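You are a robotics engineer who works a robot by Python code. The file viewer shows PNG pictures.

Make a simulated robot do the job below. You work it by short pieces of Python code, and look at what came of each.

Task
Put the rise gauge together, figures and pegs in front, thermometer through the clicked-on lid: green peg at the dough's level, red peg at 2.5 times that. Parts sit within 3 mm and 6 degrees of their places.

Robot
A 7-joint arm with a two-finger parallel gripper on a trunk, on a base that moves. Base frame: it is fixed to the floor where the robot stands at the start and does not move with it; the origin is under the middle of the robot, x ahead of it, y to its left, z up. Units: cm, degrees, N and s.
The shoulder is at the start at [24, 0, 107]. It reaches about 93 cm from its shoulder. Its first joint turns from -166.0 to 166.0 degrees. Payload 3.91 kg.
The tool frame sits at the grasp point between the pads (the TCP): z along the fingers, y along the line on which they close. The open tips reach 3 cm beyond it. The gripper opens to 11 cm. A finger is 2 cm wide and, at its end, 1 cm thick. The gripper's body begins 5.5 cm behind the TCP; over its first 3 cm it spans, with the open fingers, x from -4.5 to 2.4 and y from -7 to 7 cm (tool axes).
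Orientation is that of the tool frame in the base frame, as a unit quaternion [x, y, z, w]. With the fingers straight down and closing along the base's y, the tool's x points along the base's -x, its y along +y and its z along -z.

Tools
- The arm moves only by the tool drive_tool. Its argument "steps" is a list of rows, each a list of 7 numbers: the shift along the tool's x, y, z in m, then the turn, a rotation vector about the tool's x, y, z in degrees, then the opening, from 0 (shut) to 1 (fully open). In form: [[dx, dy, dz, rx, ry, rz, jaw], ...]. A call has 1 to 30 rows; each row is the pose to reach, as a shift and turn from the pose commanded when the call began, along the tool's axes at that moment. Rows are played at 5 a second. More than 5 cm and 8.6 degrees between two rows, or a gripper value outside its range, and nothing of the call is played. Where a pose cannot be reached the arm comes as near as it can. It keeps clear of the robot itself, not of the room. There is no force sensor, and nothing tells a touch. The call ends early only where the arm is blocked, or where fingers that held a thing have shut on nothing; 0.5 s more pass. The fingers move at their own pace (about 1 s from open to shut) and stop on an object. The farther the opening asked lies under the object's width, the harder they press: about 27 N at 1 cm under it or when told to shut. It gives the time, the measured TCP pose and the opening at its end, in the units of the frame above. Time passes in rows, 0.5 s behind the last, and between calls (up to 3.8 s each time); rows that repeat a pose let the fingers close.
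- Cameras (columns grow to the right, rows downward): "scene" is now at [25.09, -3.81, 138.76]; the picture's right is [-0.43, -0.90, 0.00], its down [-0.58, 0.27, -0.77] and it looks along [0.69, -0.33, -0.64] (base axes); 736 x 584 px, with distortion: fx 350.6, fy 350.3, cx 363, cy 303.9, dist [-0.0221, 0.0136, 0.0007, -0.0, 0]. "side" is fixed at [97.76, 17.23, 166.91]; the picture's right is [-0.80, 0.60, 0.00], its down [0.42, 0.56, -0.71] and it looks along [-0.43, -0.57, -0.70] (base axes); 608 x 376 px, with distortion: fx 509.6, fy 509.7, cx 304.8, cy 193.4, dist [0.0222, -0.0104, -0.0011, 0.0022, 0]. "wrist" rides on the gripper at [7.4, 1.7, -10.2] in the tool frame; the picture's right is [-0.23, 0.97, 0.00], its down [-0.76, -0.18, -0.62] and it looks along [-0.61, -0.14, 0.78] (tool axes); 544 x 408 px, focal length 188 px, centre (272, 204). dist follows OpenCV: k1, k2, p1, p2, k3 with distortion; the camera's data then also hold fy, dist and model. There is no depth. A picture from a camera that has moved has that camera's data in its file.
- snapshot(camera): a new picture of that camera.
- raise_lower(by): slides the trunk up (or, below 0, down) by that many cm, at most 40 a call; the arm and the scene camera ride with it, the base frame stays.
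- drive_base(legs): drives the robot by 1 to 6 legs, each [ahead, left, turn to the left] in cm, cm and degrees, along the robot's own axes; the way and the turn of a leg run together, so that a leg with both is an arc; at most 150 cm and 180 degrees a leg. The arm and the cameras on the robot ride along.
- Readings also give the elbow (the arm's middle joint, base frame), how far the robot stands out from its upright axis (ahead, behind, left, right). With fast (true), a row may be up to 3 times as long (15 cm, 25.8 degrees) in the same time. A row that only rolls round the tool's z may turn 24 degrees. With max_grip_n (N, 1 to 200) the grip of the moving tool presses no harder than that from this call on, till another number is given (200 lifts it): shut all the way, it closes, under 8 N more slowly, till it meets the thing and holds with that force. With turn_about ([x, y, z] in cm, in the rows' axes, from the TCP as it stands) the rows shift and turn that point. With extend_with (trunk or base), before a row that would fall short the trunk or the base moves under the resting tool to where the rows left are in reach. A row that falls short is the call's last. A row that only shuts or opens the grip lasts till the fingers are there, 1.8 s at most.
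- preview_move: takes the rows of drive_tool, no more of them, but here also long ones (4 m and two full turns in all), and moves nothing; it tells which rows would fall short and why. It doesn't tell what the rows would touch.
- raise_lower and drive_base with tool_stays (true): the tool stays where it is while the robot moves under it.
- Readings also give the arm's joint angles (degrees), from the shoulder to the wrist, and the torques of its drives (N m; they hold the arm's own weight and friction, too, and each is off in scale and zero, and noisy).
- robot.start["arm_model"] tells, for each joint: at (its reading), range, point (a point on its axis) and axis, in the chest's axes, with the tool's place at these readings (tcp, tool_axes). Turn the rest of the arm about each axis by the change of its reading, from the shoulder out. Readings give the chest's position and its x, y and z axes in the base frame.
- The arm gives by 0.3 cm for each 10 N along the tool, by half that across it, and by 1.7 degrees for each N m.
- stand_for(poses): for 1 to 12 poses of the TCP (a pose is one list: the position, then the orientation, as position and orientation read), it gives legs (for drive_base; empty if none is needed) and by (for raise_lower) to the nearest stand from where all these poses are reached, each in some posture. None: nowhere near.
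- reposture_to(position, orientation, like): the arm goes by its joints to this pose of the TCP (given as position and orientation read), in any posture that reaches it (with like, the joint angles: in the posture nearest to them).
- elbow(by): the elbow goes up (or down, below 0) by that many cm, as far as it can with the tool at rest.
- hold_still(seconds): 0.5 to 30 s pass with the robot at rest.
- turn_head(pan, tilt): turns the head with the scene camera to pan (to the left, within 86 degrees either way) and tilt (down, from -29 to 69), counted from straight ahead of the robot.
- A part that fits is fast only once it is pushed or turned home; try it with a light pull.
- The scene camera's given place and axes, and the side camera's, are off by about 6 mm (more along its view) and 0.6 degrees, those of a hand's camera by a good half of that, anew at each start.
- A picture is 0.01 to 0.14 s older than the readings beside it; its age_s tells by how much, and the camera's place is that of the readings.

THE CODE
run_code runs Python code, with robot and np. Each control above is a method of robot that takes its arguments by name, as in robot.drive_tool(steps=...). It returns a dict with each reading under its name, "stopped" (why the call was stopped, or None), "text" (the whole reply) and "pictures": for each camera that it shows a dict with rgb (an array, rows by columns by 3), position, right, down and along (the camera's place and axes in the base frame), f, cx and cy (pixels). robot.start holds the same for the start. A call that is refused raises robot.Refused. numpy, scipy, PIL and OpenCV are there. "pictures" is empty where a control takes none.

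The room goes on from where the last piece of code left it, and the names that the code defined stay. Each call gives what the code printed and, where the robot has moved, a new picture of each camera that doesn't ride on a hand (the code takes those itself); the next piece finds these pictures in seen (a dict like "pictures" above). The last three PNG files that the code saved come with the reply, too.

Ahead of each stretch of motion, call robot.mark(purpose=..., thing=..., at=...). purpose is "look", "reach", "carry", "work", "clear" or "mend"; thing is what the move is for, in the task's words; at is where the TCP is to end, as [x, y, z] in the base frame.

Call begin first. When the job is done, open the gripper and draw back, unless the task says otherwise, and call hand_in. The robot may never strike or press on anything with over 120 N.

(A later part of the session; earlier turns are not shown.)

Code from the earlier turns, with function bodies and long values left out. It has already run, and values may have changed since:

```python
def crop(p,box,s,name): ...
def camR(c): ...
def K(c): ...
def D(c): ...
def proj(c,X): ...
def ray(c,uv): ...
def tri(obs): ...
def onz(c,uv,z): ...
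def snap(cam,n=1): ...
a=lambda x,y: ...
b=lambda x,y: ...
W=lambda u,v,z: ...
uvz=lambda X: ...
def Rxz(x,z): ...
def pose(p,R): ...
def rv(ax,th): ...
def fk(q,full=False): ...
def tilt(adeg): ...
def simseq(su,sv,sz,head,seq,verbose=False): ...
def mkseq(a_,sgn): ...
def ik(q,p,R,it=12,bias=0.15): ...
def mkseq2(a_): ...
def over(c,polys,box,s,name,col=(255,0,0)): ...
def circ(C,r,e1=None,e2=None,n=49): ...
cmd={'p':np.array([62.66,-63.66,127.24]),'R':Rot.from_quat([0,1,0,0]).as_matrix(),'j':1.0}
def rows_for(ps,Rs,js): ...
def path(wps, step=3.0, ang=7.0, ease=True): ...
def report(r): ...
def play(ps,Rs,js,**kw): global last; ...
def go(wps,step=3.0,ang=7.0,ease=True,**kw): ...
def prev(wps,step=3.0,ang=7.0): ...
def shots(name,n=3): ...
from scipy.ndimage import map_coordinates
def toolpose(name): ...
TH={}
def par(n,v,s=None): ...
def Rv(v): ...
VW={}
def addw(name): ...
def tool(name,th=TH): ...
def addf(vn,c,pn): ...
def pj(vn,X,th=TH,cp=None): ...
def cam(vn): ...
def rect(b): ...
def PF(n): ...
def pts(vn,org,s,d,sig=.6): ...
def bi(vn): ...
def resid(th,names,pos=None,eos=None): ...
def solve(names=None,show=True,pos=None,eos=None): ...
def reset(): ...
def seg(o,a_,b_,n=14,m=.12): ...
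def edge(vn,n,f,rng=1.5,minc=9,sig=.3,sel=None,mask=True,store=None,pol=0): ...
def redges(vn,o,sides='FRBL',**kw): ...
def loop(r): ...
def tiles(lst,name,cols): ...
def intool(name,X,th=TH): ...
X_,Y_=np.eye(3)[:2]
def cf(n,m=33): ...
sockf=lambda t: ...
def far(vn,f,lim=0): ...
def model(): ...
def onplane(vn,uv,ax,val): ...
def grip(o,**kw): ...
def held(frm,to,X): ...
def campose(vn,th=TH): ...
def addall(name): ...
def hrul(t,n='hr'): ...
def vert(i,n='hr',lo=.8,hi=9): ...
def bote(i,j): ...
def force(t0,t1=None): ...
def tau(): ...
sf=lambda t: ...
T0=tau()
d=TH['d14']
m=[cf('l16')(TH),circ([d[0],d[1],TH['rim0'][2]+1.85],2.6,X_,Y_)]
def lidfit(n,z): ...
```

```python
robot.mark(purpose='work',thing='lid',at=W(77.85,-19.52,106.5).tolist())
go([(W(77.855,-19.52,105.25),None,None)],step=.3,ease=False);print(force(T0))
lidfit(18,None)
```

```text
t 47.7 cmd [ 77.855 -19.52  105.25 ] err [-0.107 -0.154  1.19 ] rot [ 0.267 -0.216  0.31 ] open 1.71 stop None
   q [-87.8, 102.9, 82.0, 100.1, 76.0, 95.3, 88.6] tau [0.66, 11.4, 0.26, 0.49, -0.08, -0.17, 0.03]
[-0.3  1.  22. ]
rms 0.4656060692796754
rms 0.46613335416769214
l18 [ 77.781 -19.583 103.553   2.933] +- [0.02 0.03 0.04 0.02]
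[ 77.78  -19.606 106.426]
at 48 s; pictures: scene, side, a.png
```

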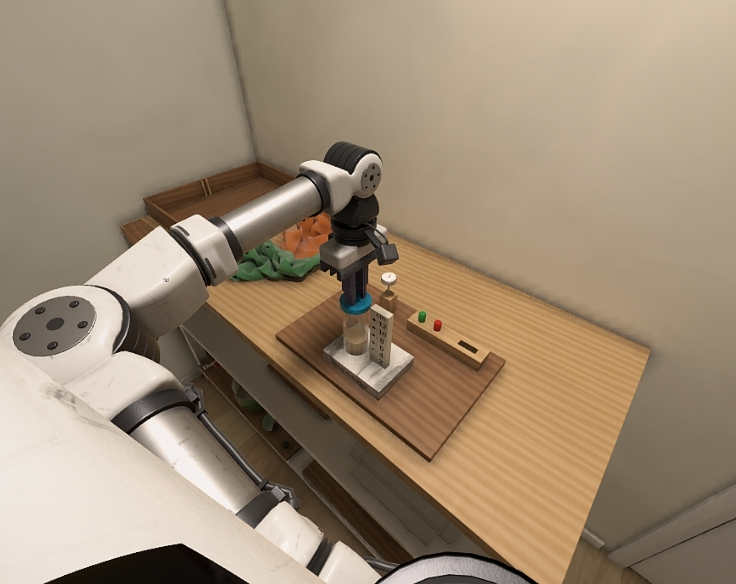

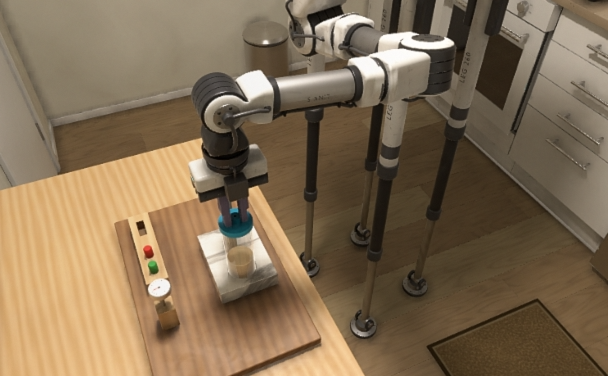

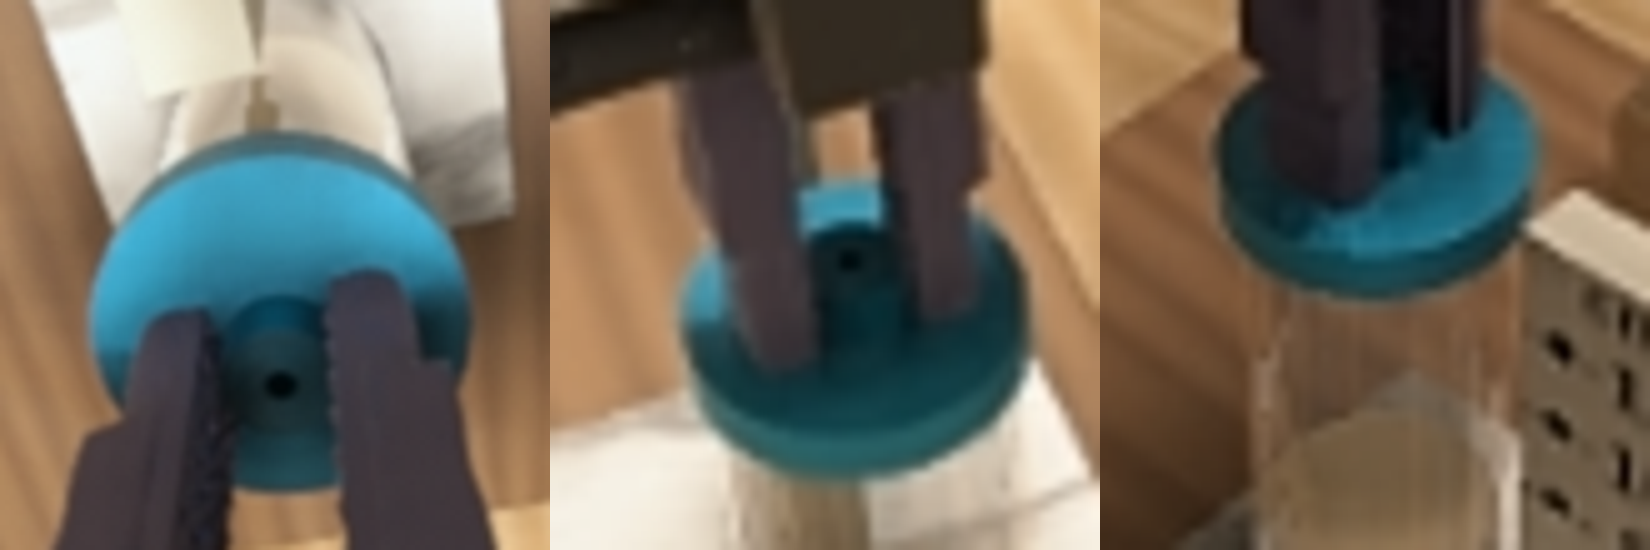

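```python
go([(W(77.855,-19.52,106.85),None,None)],step=.35,ease=False);print(force(T0))
lidfit(19,None)
for n,z in((18,94.21),(19,94.5)):
    k='d%d'%n;par(k,[77.82,-19.5,z,2.32],[.1,.1,1,.02])
    for it in range(2):
        for vn in('S%d'%n,'D%d'%n): edge(vn,k,cf(k),rng=2,minc=4)
        solve([k],show=it==1)
tiles([over(cam(v+str(n)),[],bx,s,None) for v,bx,s in(('D',(210,195,265,290),7),('S',(330,280,385,375),7)) for n in(18,19)],'a.png',4)
```

```text
t 49.1 cmd [ 77.855 -19.52  106.85 ] err [ 0.016 -0.014 -0.03 ] rot [-0.178  0.144  0.059] open 1.7 stop None
   q [-87.8, 103.3, 81.5, 99.8, 75.3, 96.0, 88.9] tau [0.8, 22.31, -7.78, -1.92, 0.04, 0.0, -0.02]
[ 0.7  0.3 -2.6]
rms 0.46286071277703933
rms 0.46268149966582534
l19 [ 77.817 -19.53  104.027   2.927] +- [0.02 0.03 0.03 0.01]
[ 77.845 -19.517 106.862]
rms 0.4720226701395757
rms 0.4748562164187419
d18 [ 77.789 -19.508  94.145   2.351] +- [0.02 0.02 0.02 0.01]
rms 0.48304283073945836
rms 0.48400257440548294
d19 [ 77.758 -19.519  94.631   2.356] +- [0.02 0.02 0.02 0.01]
at 49 s; pictures: scene, side, a.png
```

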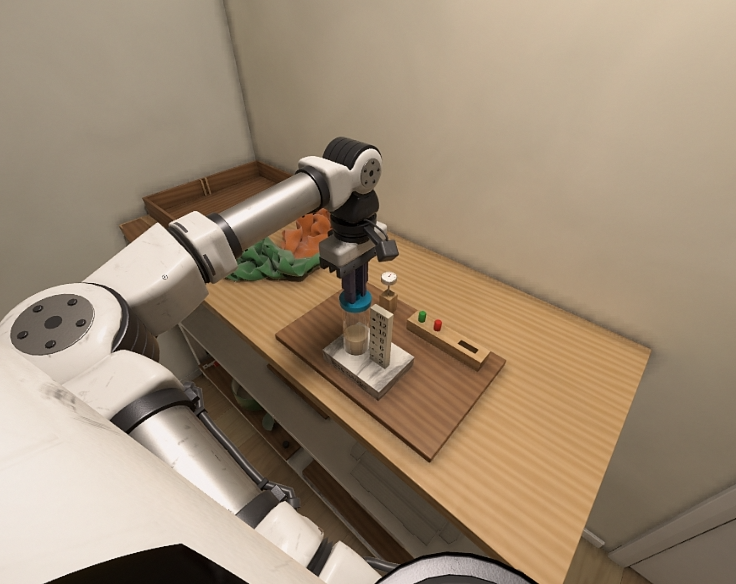

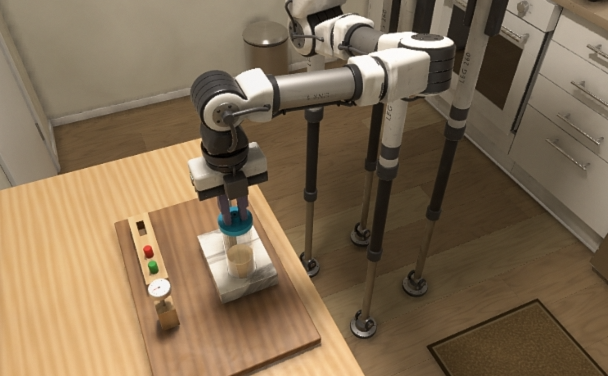

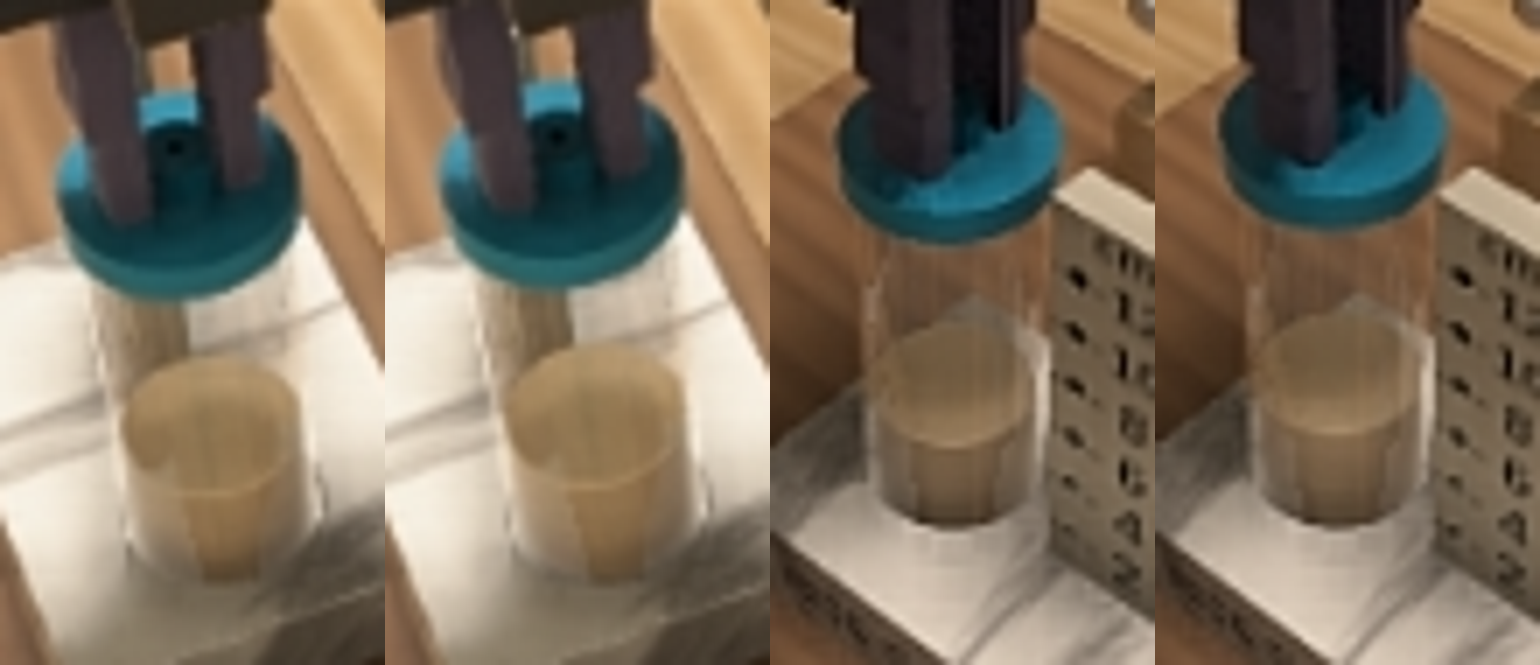

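```python
robot.mark(purpose='carry',thing='jar with the lid',at=W(77.84,-19.51,106.3).tolist())
go([(W(77.84,-19.51,106.15),None,None)],step=.35,ease=False);print(force(T0))
robot.mark(purpose='clear',thing='lid',at=cmd['p'].tolist())
grip(3.5)
d=TH['dial'];print(d,TH['thermo'])
robot.mark(purpose='reach',thing='thermometer',at=W(d[0],d[1],99.2).tolist())
go([(W(78.0,-19.5,108.8),None,4),(W(84,-18,110),None,5.5),(W(91,-16.2,107.5),None,6),(W(d[0],d[1],103.2),None,6)],step=3)
p=shots('p20');addall('p20');T0=tau()
for it in range(2):
    redges('wp20','rack','FLB');edge('wp20','dial',cf('dial'));redges('wp20','base','B');solve(['tp20','dial'],show=it==1)
print(tool('p20')[0])
tiles([over(cam('wp20'),m,(180,0,500,240),4,None) for m in(model(),)],'a.png',1)
```

```text
t 50.1 cmd [ 77.84 -19.51 106.15] err [-0.117 -0.046  0.18 ] rot [-0.233 -0.106  0.059] open 1.7 stop None
   q [-87.9, 102.9, 81.8, 100.0, 75.7, 95.5, 88.9] tau [0.74, 20.19, -5.78, -1.36, 0.24, 0.07, -0.09]
[ 0.8 -0.4  3. ]
t 50.9 cmd [ 77.84 -19.51 106.15] err [-0.111 -0.076  0.18 ] rot [-0.144 -0.178  0.149] open 3.44 stop None
   q [-87.9, 102.9, 81.8, 100.1, 75.8, 95.5, 88.8] tau [0.36, 19.84, -5.68, -1.37, 0.04, 0.05, -0.04]
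[ 92.74  -15.738  98.077   1.724] [ 92.755 -15.742  98.086]
t 53.2 cmd [ 92.74  -15.738 103.2  ] err [-0.146 -0.068  0.   ] rot [-0.25   0.055  0.149] open 5.97 stop None
   q [-62.2, 100.0, 89.3, 66.5, 80.8, 94.7, 97.7] tau [1.12, 27.13, -6.47, -1.44, 0.14, -0.16, 0.01]
rms 0.4843142855373801
rms 0.4867048416400702
tp20 [-0.037 -0.018 -0.026  0.011 -0.029  0.044] +- [0.01 0.01 0.02 0.05 0.05 0.05]
dial [ 92.745 -15.721  98.09    1.703] +- [0.01 0.01 0.01 0.  ]
[ 92.673 -15.776 103.151]
at 53 s; pictures: scene, side, a.png
```

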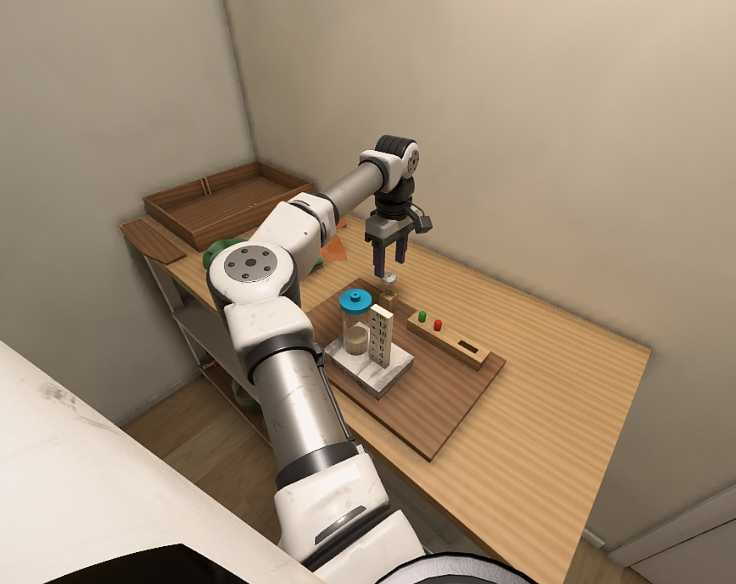

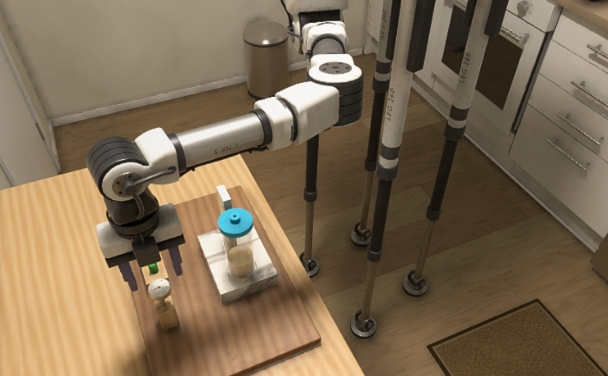

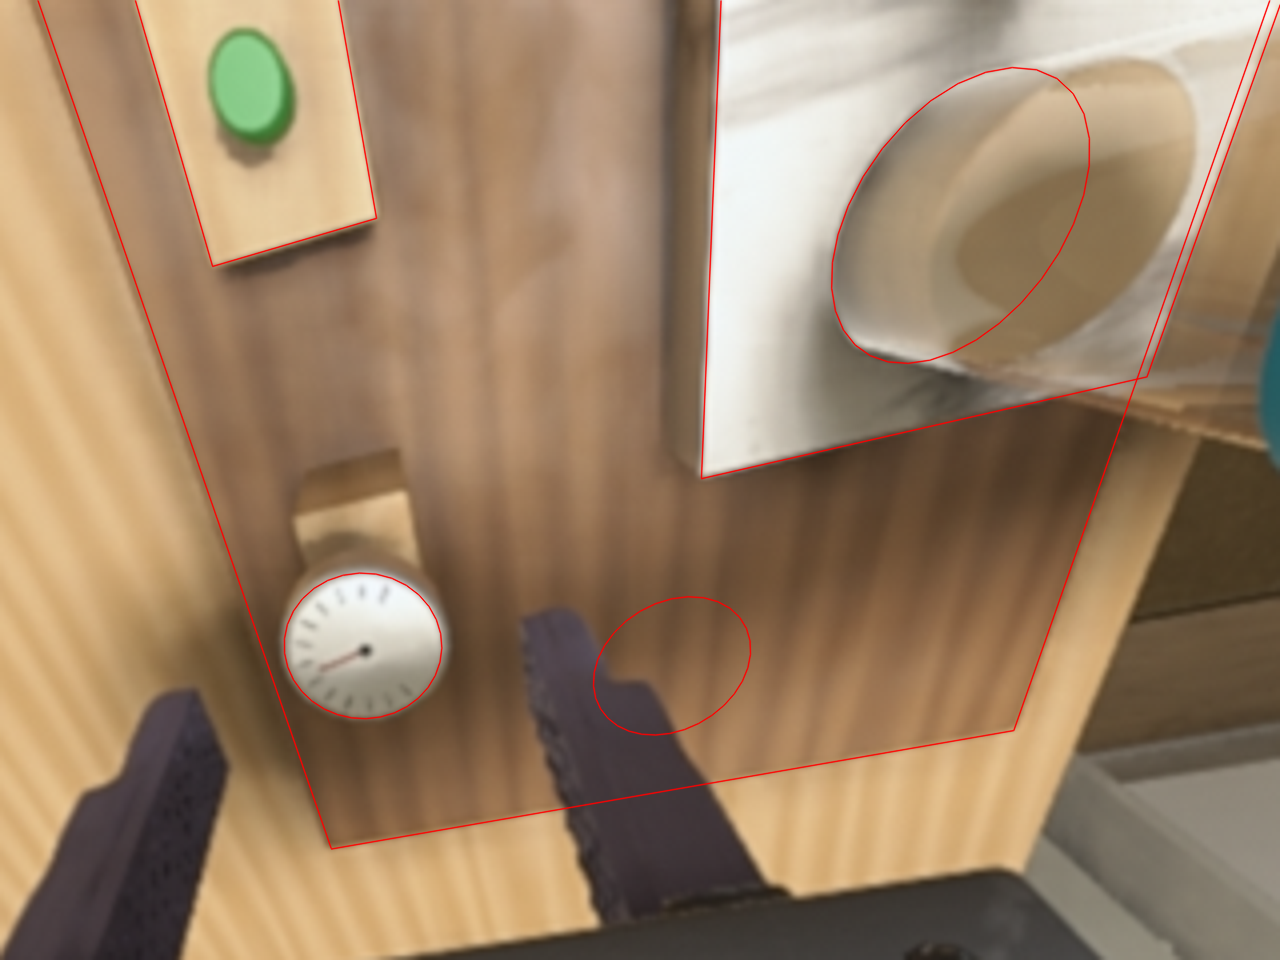

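```python
par('l20',[77.8,-19.53,103.55,2.92],[1,1,1,.02])
for it in range(2):
    redges('S20','base','FR');redges('S20','rack','FL');edge('S20','dial',cf('dial'))
    for vn in('S20','D20'): edge(vn,'l20',cf('l20'))
    solve(['xS20','l20'],show=it==1)
def blob(vn,uv,r=3,dark=True):
    g=VW[vn]['c']['rgb'].astype(float).mean(2);uv=np.array(uv,float)
    for it in range(4):
        yy,xx=np.mgrid[-r:r+.01:.25,-r:r+.01:.25];m=xx**2+yy**2<=r*r;v=map_coordinates(g,[yy+uv[1],xx+uv[0]],order=1)
        if dark: v=-v
        w=np.clip(v-(v[m].max()+np.median(v[m&(xx**2+yy**2>.6*r*r)]))/2,0,None)*m;uv=uv+np.array([(w*xx).sum(),(w*yy).sum()])/w.sum()
    return uv
h0=TH['l20'][:3]+[0,0,1.03]
HOLE,e=tri([(cam(v),blob(v,pj(v,h0)[0],2.2)) for v in('S20','D20')]);print('hole',HOLE,e)
go([(W(92.79,-15.70,99.45),None,5)],step=1.6);print(force(T0))
grip(2.4)
p=shots('p21');addall('p21')
tiles([over(cam('wp21'),[],(200,100,340,240),4,None),over(cam('D21'),[],(135,265,191,321),10,None),over(cam('S21'),[],(360,255,416,311),10,None)],'a.png',3)
```

```text
rms 0.48649363771735676
rms 0.48473502927991435
xS20 [-0.014 -0.001 -0.017  0.062  0.01  -0.021] +- [0.03 0.03 0.04 0.03 0.03 0.05]
l20 [ 77.836 -19.556 103.61    2.928] +- [0.01 0.02 0.02 0.01]
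hole [ 77.837 -19.549 104.706] [[-0.0, 0.0], [-0.0, -0.0]]
t 54.4 cmd [ 92.79 -15.7   99.45] err [-0.051  0.121  0.1  ] rot [-0.25   0.055  0.149] open 5.15 stop None
   q [-62.5, 97.3, 91.2, 67.6, 82.6, 91.8, 97.3] tau [0.04, 28.07, -6.79, -0.77, 0.1, -0.09, -0.08]
[ 0.6  0.3 -1.4]
t 55.1 cmd [ 92.79 -15.7   99.45] err [-0.069  0.107  0.12 ] rot [ 0.106 -0.233  0.059] open 3.47 stop None
   q [-62.8, 97.3, 91.1, 68.3, 82.8, 91.4, 97.0] tau [0.68, 27.43, -6.67, -1.07, 0.07, -0.06, -0.03]
at 55 s; pictures: scene, side, a.png
```

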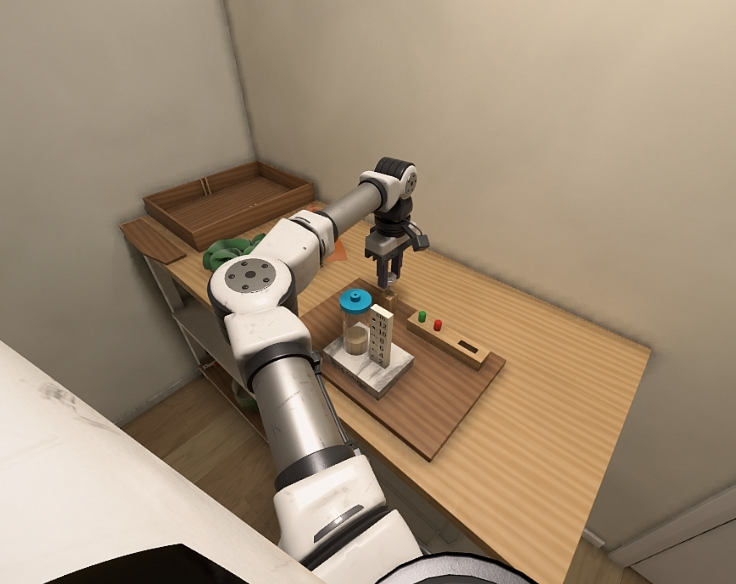

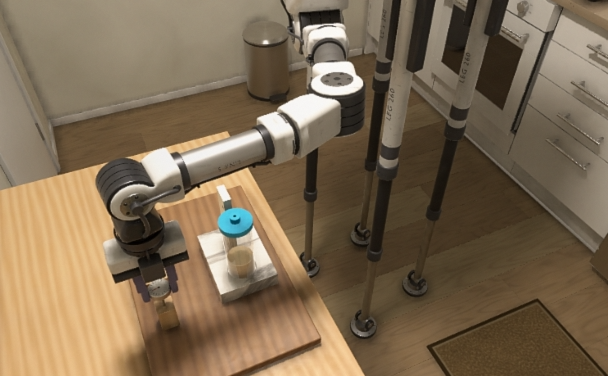

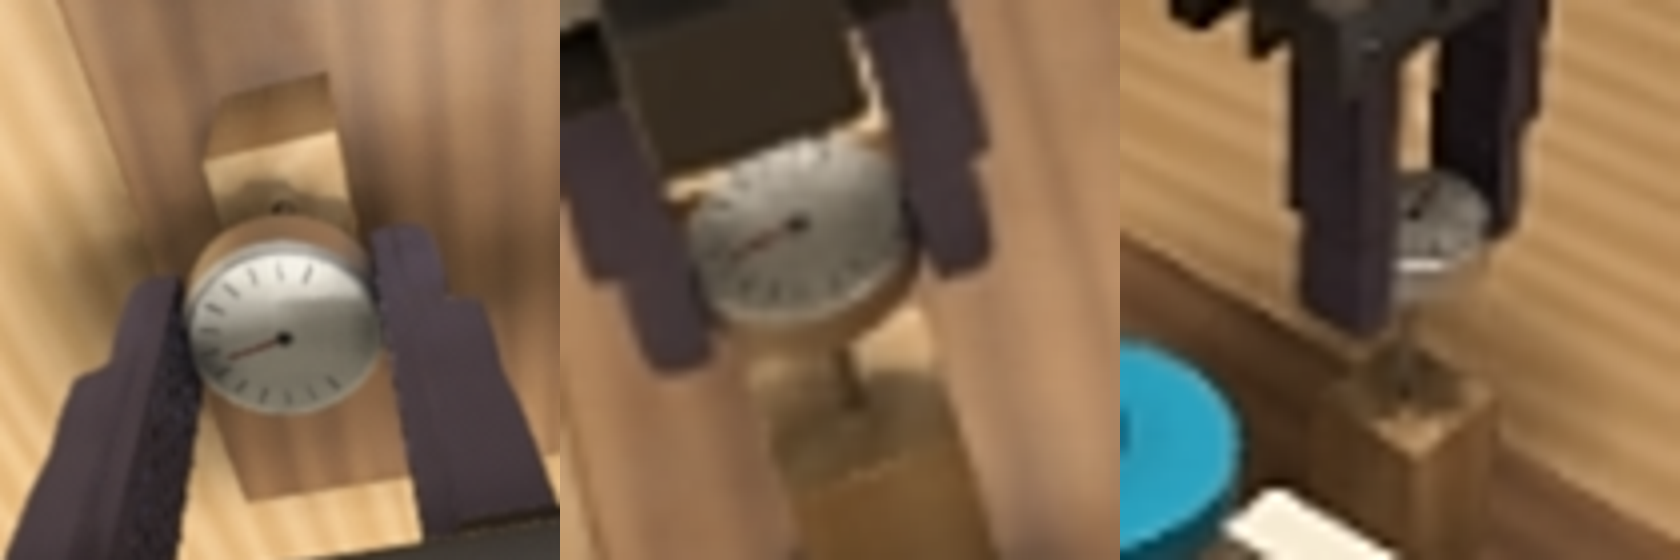

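```python
robot.mark(purpose='carry',thing='thermometer',at=W(77.86,-19.53,107.2).tolist())
wp=[(W(92.79,-15.70,105.5),None,None),(W(89,-16.7,114.5),None,None),(W(82,-18.5,118.2),None,None),(W(77.87,-19.53,117.0),None,None)]
go(wp,step=2.6)
p=shots('p22',5);addall('p22');T0=tau()
for it in range(2):
    redges('wp22','base','FRB');redges('wp22','rack','FLB');redges('S22','base','FR');redges('S22','rack','FL')
    for vn in('wp22','S22','D22'): edge(vn,'l20',cf('l20'))
    solve(['tp22','xS22','l20'],show=it==1)
print(tool('p22')[0])
tiles([over(cam('wp22'),[],(235,95,305,175),9,None),over(cam('D22'),[],(200,155,260,235),9,None),over(cam('S22'),[],(325,235,385,315),9,None)],'a.png',3)
```

```text
t 58.1 cmd [ 77.87 -19.53 117.  ] err [-0.003  0.016 -0.05 ] rot [-0.233 -0.106  0.149] open 3.47 stop None
   q [-86.1, 110.6, 74.6, 91.7, 68.1, 103.7, 91.5] tau [0.55, 20.92, -6.84, -2.33, 0.03, 0.05, -0.08]
rms 0.4836260115676698
rms 0.4844534788988022
tp22 [-0.006  0.037  0.024  0.036 -0.013  0.063] +- [0.02 0.02 0.02 0.05 0.04 0.04]
xS22 [-0.017 -0.007 -0.003  0.045  0.01  -0.021] +- [0.03 0.03 0.04 0.03 0.03 0.04]
l20 [ 77.835 -19.551 103.605   2.928] +- [0.01 0.01 0.01 0.01]
[ 77.867 -19.513 117.003]
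at 58 s; pictures: scene, side, a.png
```

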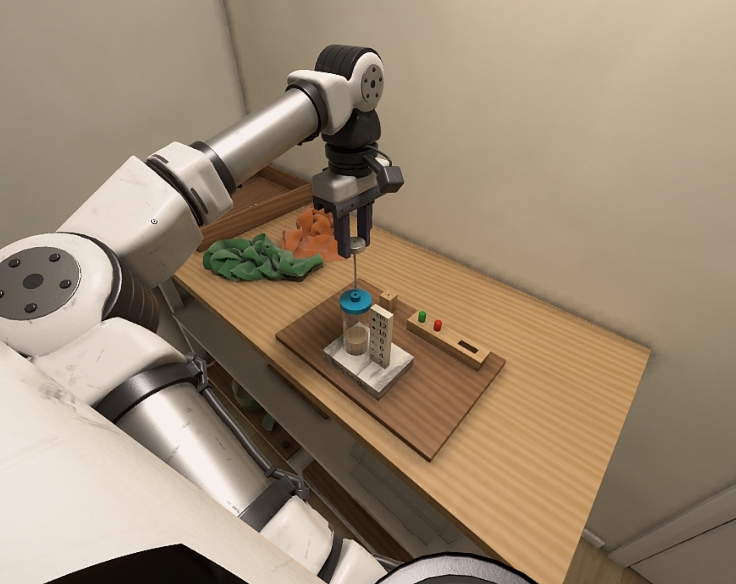

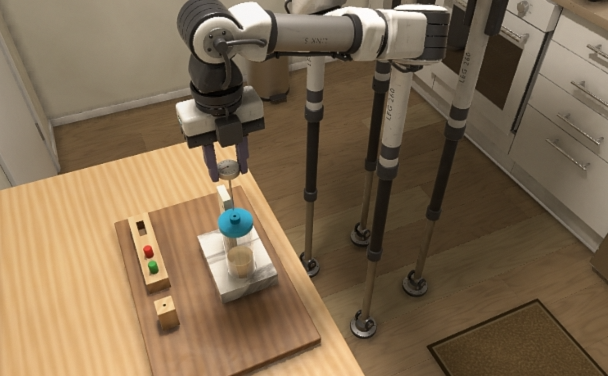

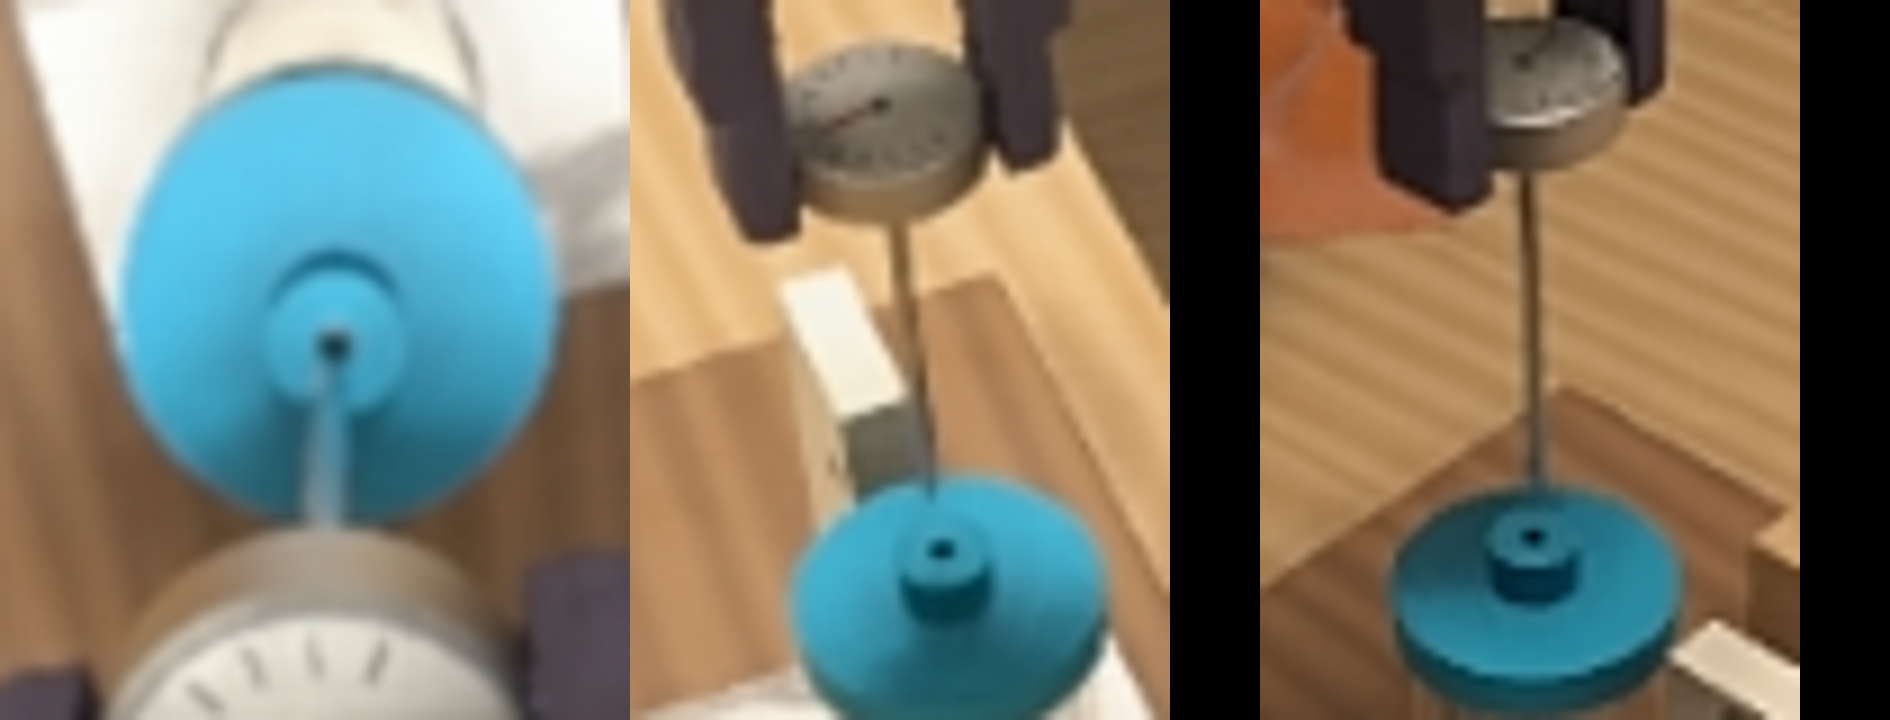

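```python
def cyl(vn,AB,r,sg,lo=0,hi=1,n=14):
    C=campose(vn)[0]
    def f(t):
        A,B_=AB(t);X=A+np.outer(np.linspace(lo,hi,n),B_-A);e=np.cross(B_-A,X-C);e/=np.linalg.norm(e,axis=1)[:,None];return X+sg*r(t)*e
    return f
def stemfit(n,zt):
    k='st%d'%n;par(k,[77.87,-19.55,77.92,-19.55,.16],[1,1,1,1,.05])
    AB=lambda t:(np.r_[t[k][:2],zt+8.5],np.r_[t[k][2:4],zt]);st={}
    for it in range(3):
        for vn,lo,hi in(('wp%d'%n,.55,.93),('S%d'%n,.2,.9),('D%d'%n,.3,.92)):
            for sg in(-1,1): edge(vn,k+str(sg),cyl(vn,AB,lambda t:t[k][4],sg,lo,hi),rng=1.1,minc=4,store=st,mask=False)
        solve([k],pos=[],eos=st,show=it==2)
    h,e=tri([(cam(v),blob(v,pj(v,HOLE)[0],2.2)) for v in('wp%d'%n,'S%d'%n,'D%d'%n)]);print('hole',h,e)
    for v in('wp%d'%n,'S%d'%n,'D%d'%n): print(v,pj(v,np.r_[TH[k][2:4],h[2]])-blob(v,pj(v,HOLE)[0],2.2))
    return AB,h
AB,h=stemfit(22,106)
print('dial centre',tri([(cam(v),blob(v,pj(v,[77.87,-19.55,115.55])[0],2.)) for v in('wp22','S22','D22')]))
print('tip',tri([(cam('wp22'),(235+327/9-.5,95+368/9-.5)),(cam('D22'),(200+303/9-.5,155+500/9-.5)),(cam('S22'),(325+280/9-.5,235+492/9-.5))]))
tiles([over(cam(v),[cyl(v,AB,lambda t:t['st22'][4],sg)(TH) for sg in(-1,1)]+[h[None]],bx,9,None) for v,bx in(('wp22',(245,95,305,175)),('D22',(200,155,260,235)),('S22',(325,235,385,315)))],'a.png',3)
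```

```text
rms 0.5813758619537122
rms 0.5500545252760407
rms 0.5413739171073348
st22 [ 77.894 -19.596  77.827 -19.689   0.167] +- [0.06 0.08 0.03 0.06 0.01]
hole [ 77.843 -19.532 104.71 ] [[-0.0, 0.1], [-0.0, 0.1], [-0.1, -0.0]]
wp22 [[-0.196 -1.309]]
S22 [[0.543 0.475]]
D22 [[-0.272 -0.689]]
dial centre (array([ 77.875, -19.573, 115.741]), [[-0.4, 0.4], [-0.1, 0.3], [-0.1, -0.2]])
tip (array([ 77.878, -19.704, 105.935]), [[0.1, 0.1], [-0.2, -0.1], [-0.1, 0.1]])
at 58 s; pictures: a.png
```

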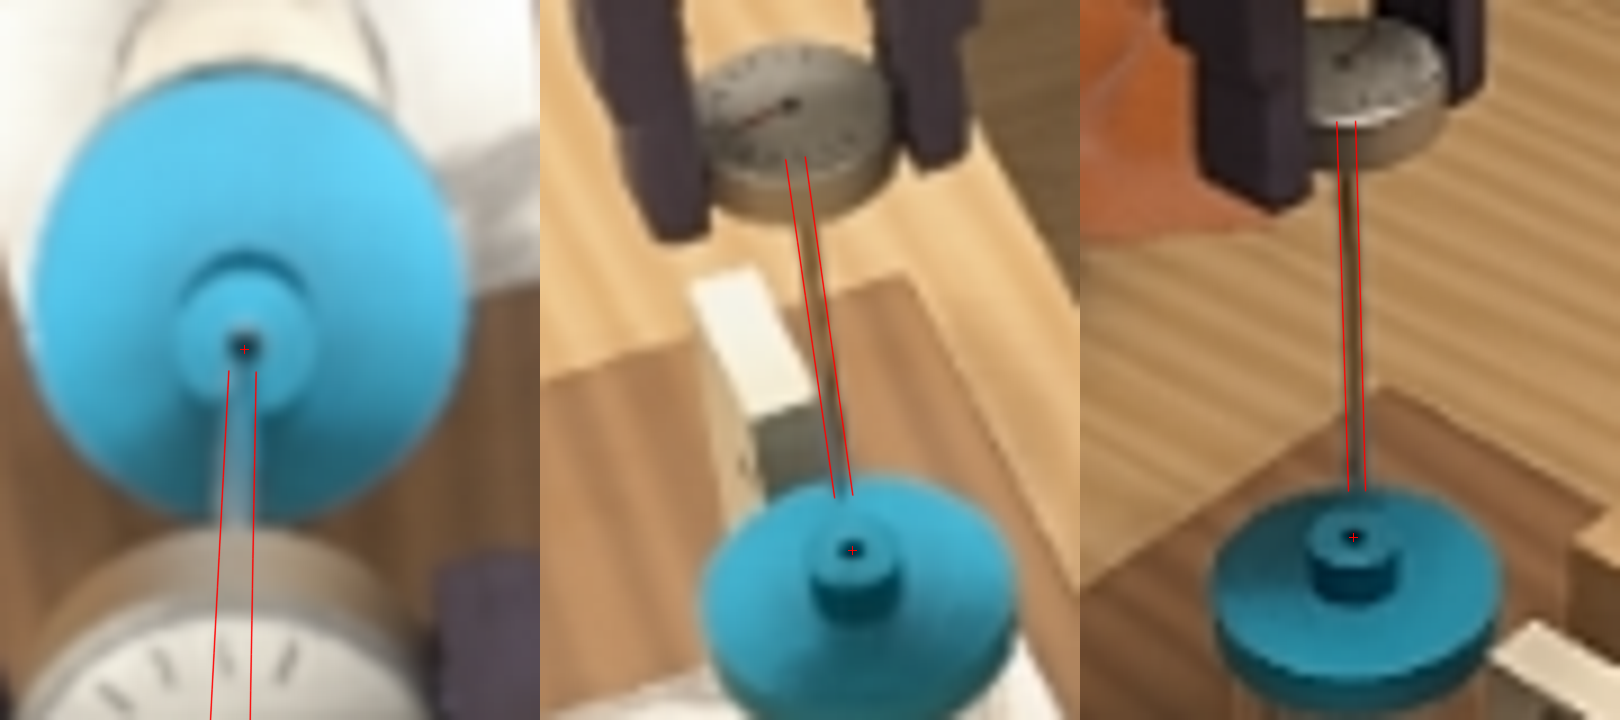

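```python
go([(W(77.825,-19.395,116.05),None,None)],step=.5,ease=False)
p=shots('p23',5);addall('p23');T0=tau()
for it in range(2):
    redges('wp23','base','FRB');redges('wp23','rack','FLB');redges('S23','base','FR');redges('S23','rack','FL')
    for vn in('wp23','S23','D23'): edge(vn,'l20',cf('l20'))
    solve(['tp23','xS23'],show=False)
print(tool('p23')[0])
ideal=lambda t:(h+[0,0,9],h+[0,0,.3])
tiles([over(cam(v),[cyl(v,ideal,lambda t:.165,sg)(TH) for sg in(-1,1)]+[h[None]] if k else [],bx,14,None) for k in(0,1) for v,bx in(('wp23',(255,120,290,155)),('D23',(217,190,252,225)),('S23',(338,268,373,303)))],'a.png',3)
```

```text
t 58.8 cmd [ 77.825 -19.395 116.05 ] err [-0.214 -0.073  0.1  ] rot [-0.161 -0.017  0.149] open 3.47 stop None
   q [-86.5, 110.0, 75.1, 92.4, 68.6, 103.1, 91.4] tau [1.22, 20.51, -6.59, -2.02, 0.15, -0.15, -0.09]
rms 0.48125426420172035
rms 0.48271122028554025
[ 77.694 -19.404 116.162]
at 59 s; pictures: scene, side, a.png
```

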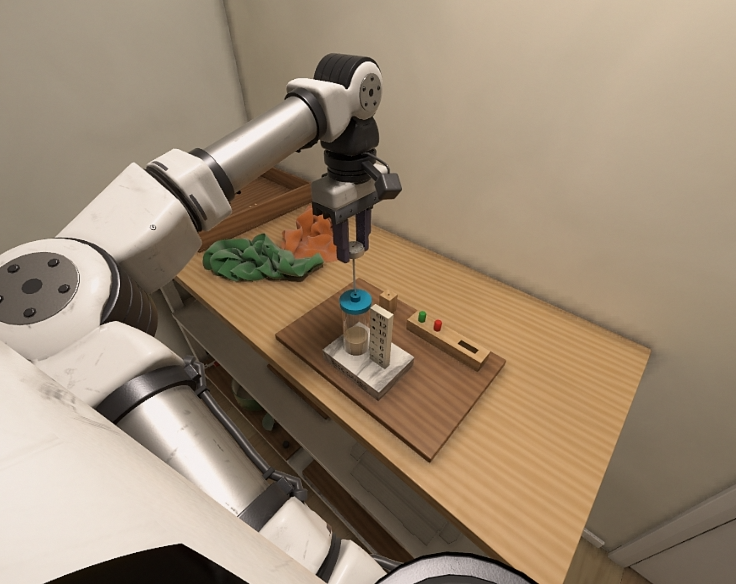

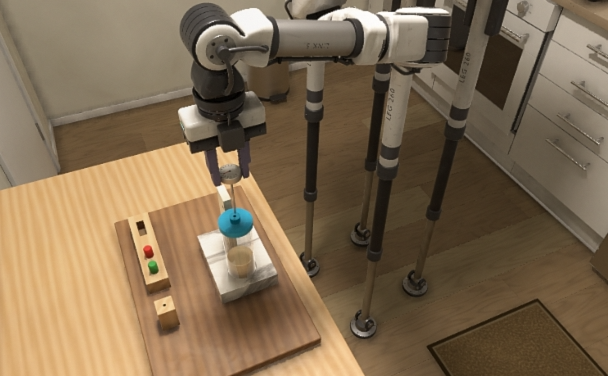

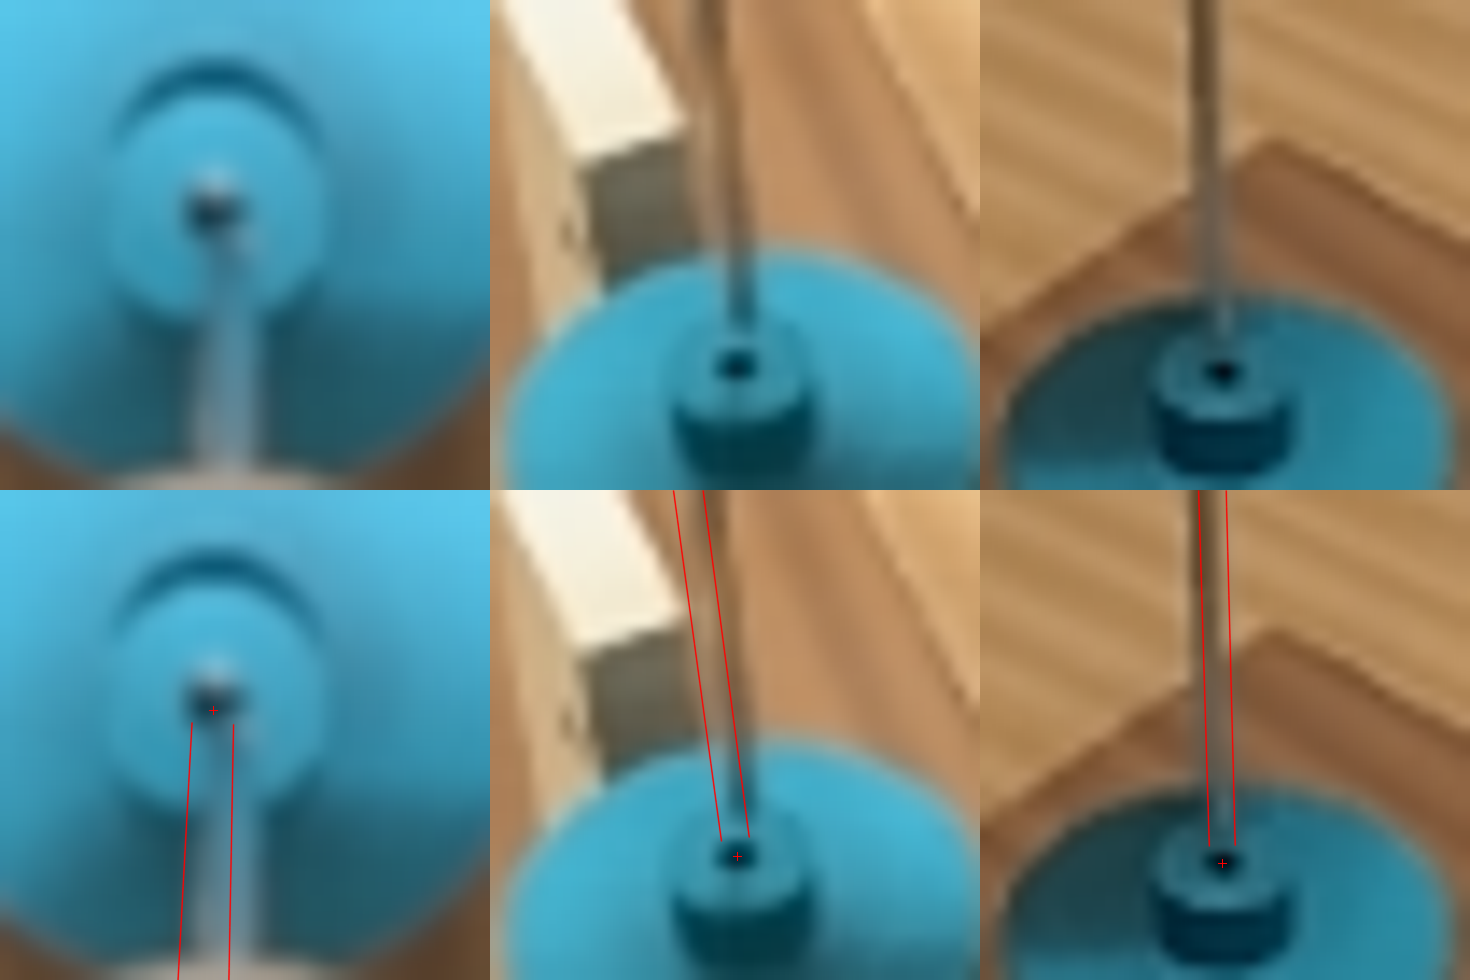

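```python
def stemview(n):
    p=shots('p%d'%n,5);addall('p%d'%n);w,S,D_='wp%d'%n,'S%d'%n,'D%d'%n
    for it in range(2):
        redges(w,'base','FRB');redges(w,'rack','FLB');redges(S,'base','FR');redges(S,'rack','FL')
        for vn in(w,S): edge(vn,'l20',cf('l20'))
        solve(['tp%d'%n,'xS%d'%n],show=False)
    print(tool('p%d'%n)[0])
    tiles([over(cam(v),[cyl(v,ideal,lambda t:.165,sg)(TH) for sg in(-1,1)]+[h[None]] if k else [],bx,14,None) for k in(0,1) for v,bx in((w,(255,120,290,155)),(D_,(217,190,252,225)),(S,(338,268,373,303)))],'a.png',3)
go([(W(77.94,-19.35,115.9),None,None)],step=.5,ease=False)
stemview(24)
```

```text
t 59.4 cmd [ 77.94 -19.35 115.9 ] err [-0.07   0.102  0.05 ] rot [-0.161 -0.017  0.149] open 3.47 stop None
   q [-86.2, 109.9, 75.3, 92.1, 68.8, 103.1, 91.6] tau [0.32, 21.06, -6.83, -2.11, 0.11, -0.08, -0.06]
rms 0.4790573492787252
rms 0.48126183721513593
[ 77.889 -19.281 116.011]
at 59 s; pictures: scene, side, a.png
```

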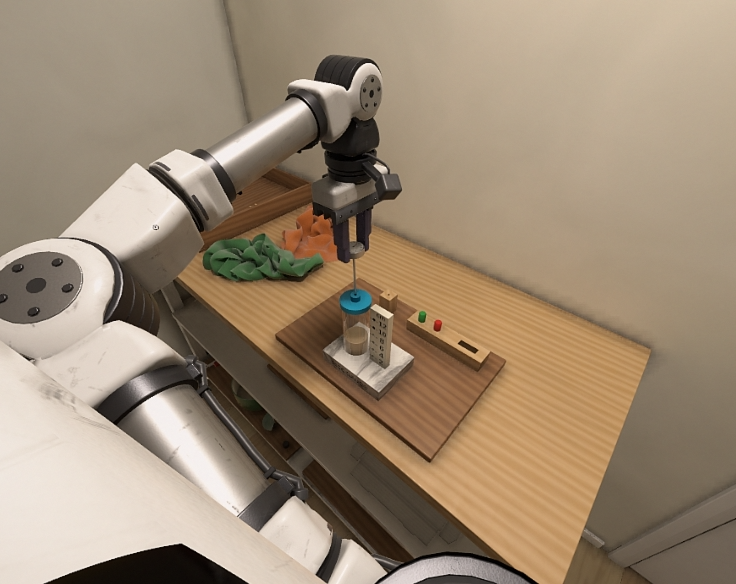

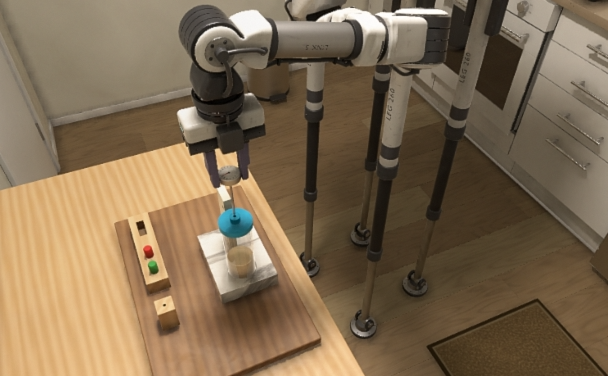

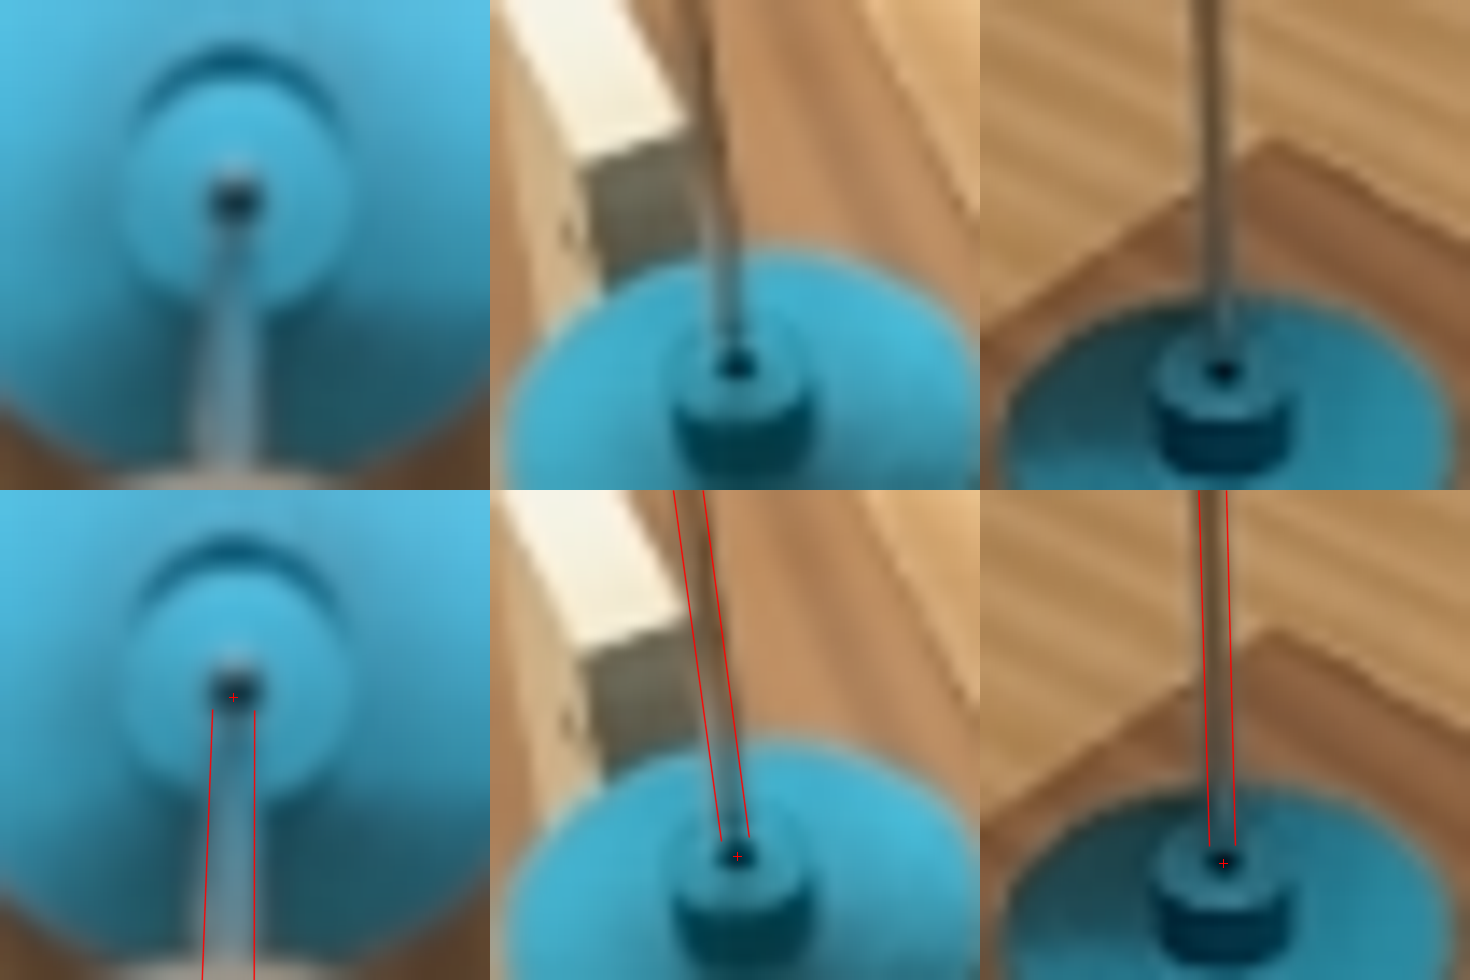

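```python
T0=(T0+tau())/2
go([(W(77.925,-19.355,115.15),None,None)],step=.25,ease=False);print(force(T0))
stemview(25)
```

```text
t 60.4 cmd [ 77.925 -19.355 115.15 ] err [0.032 0.034 0.09 ] rot [-0.161 -0.017  0.149] open 3.47 stop None
   q [-86.3, 109.3, 75.8, 92.8, 69.3, 102.5, 91.3] tau [0.57, 20.58, -6.74, -2.03, 0.13, -0.24, -0.09]
[-0.5 -0.1  0.2]
rms 0.4782985287376683
rms 0.47964448718877195
[ 77.906 -19.321 115.254]
at 60 s; pictures: scene, side, a.png
```

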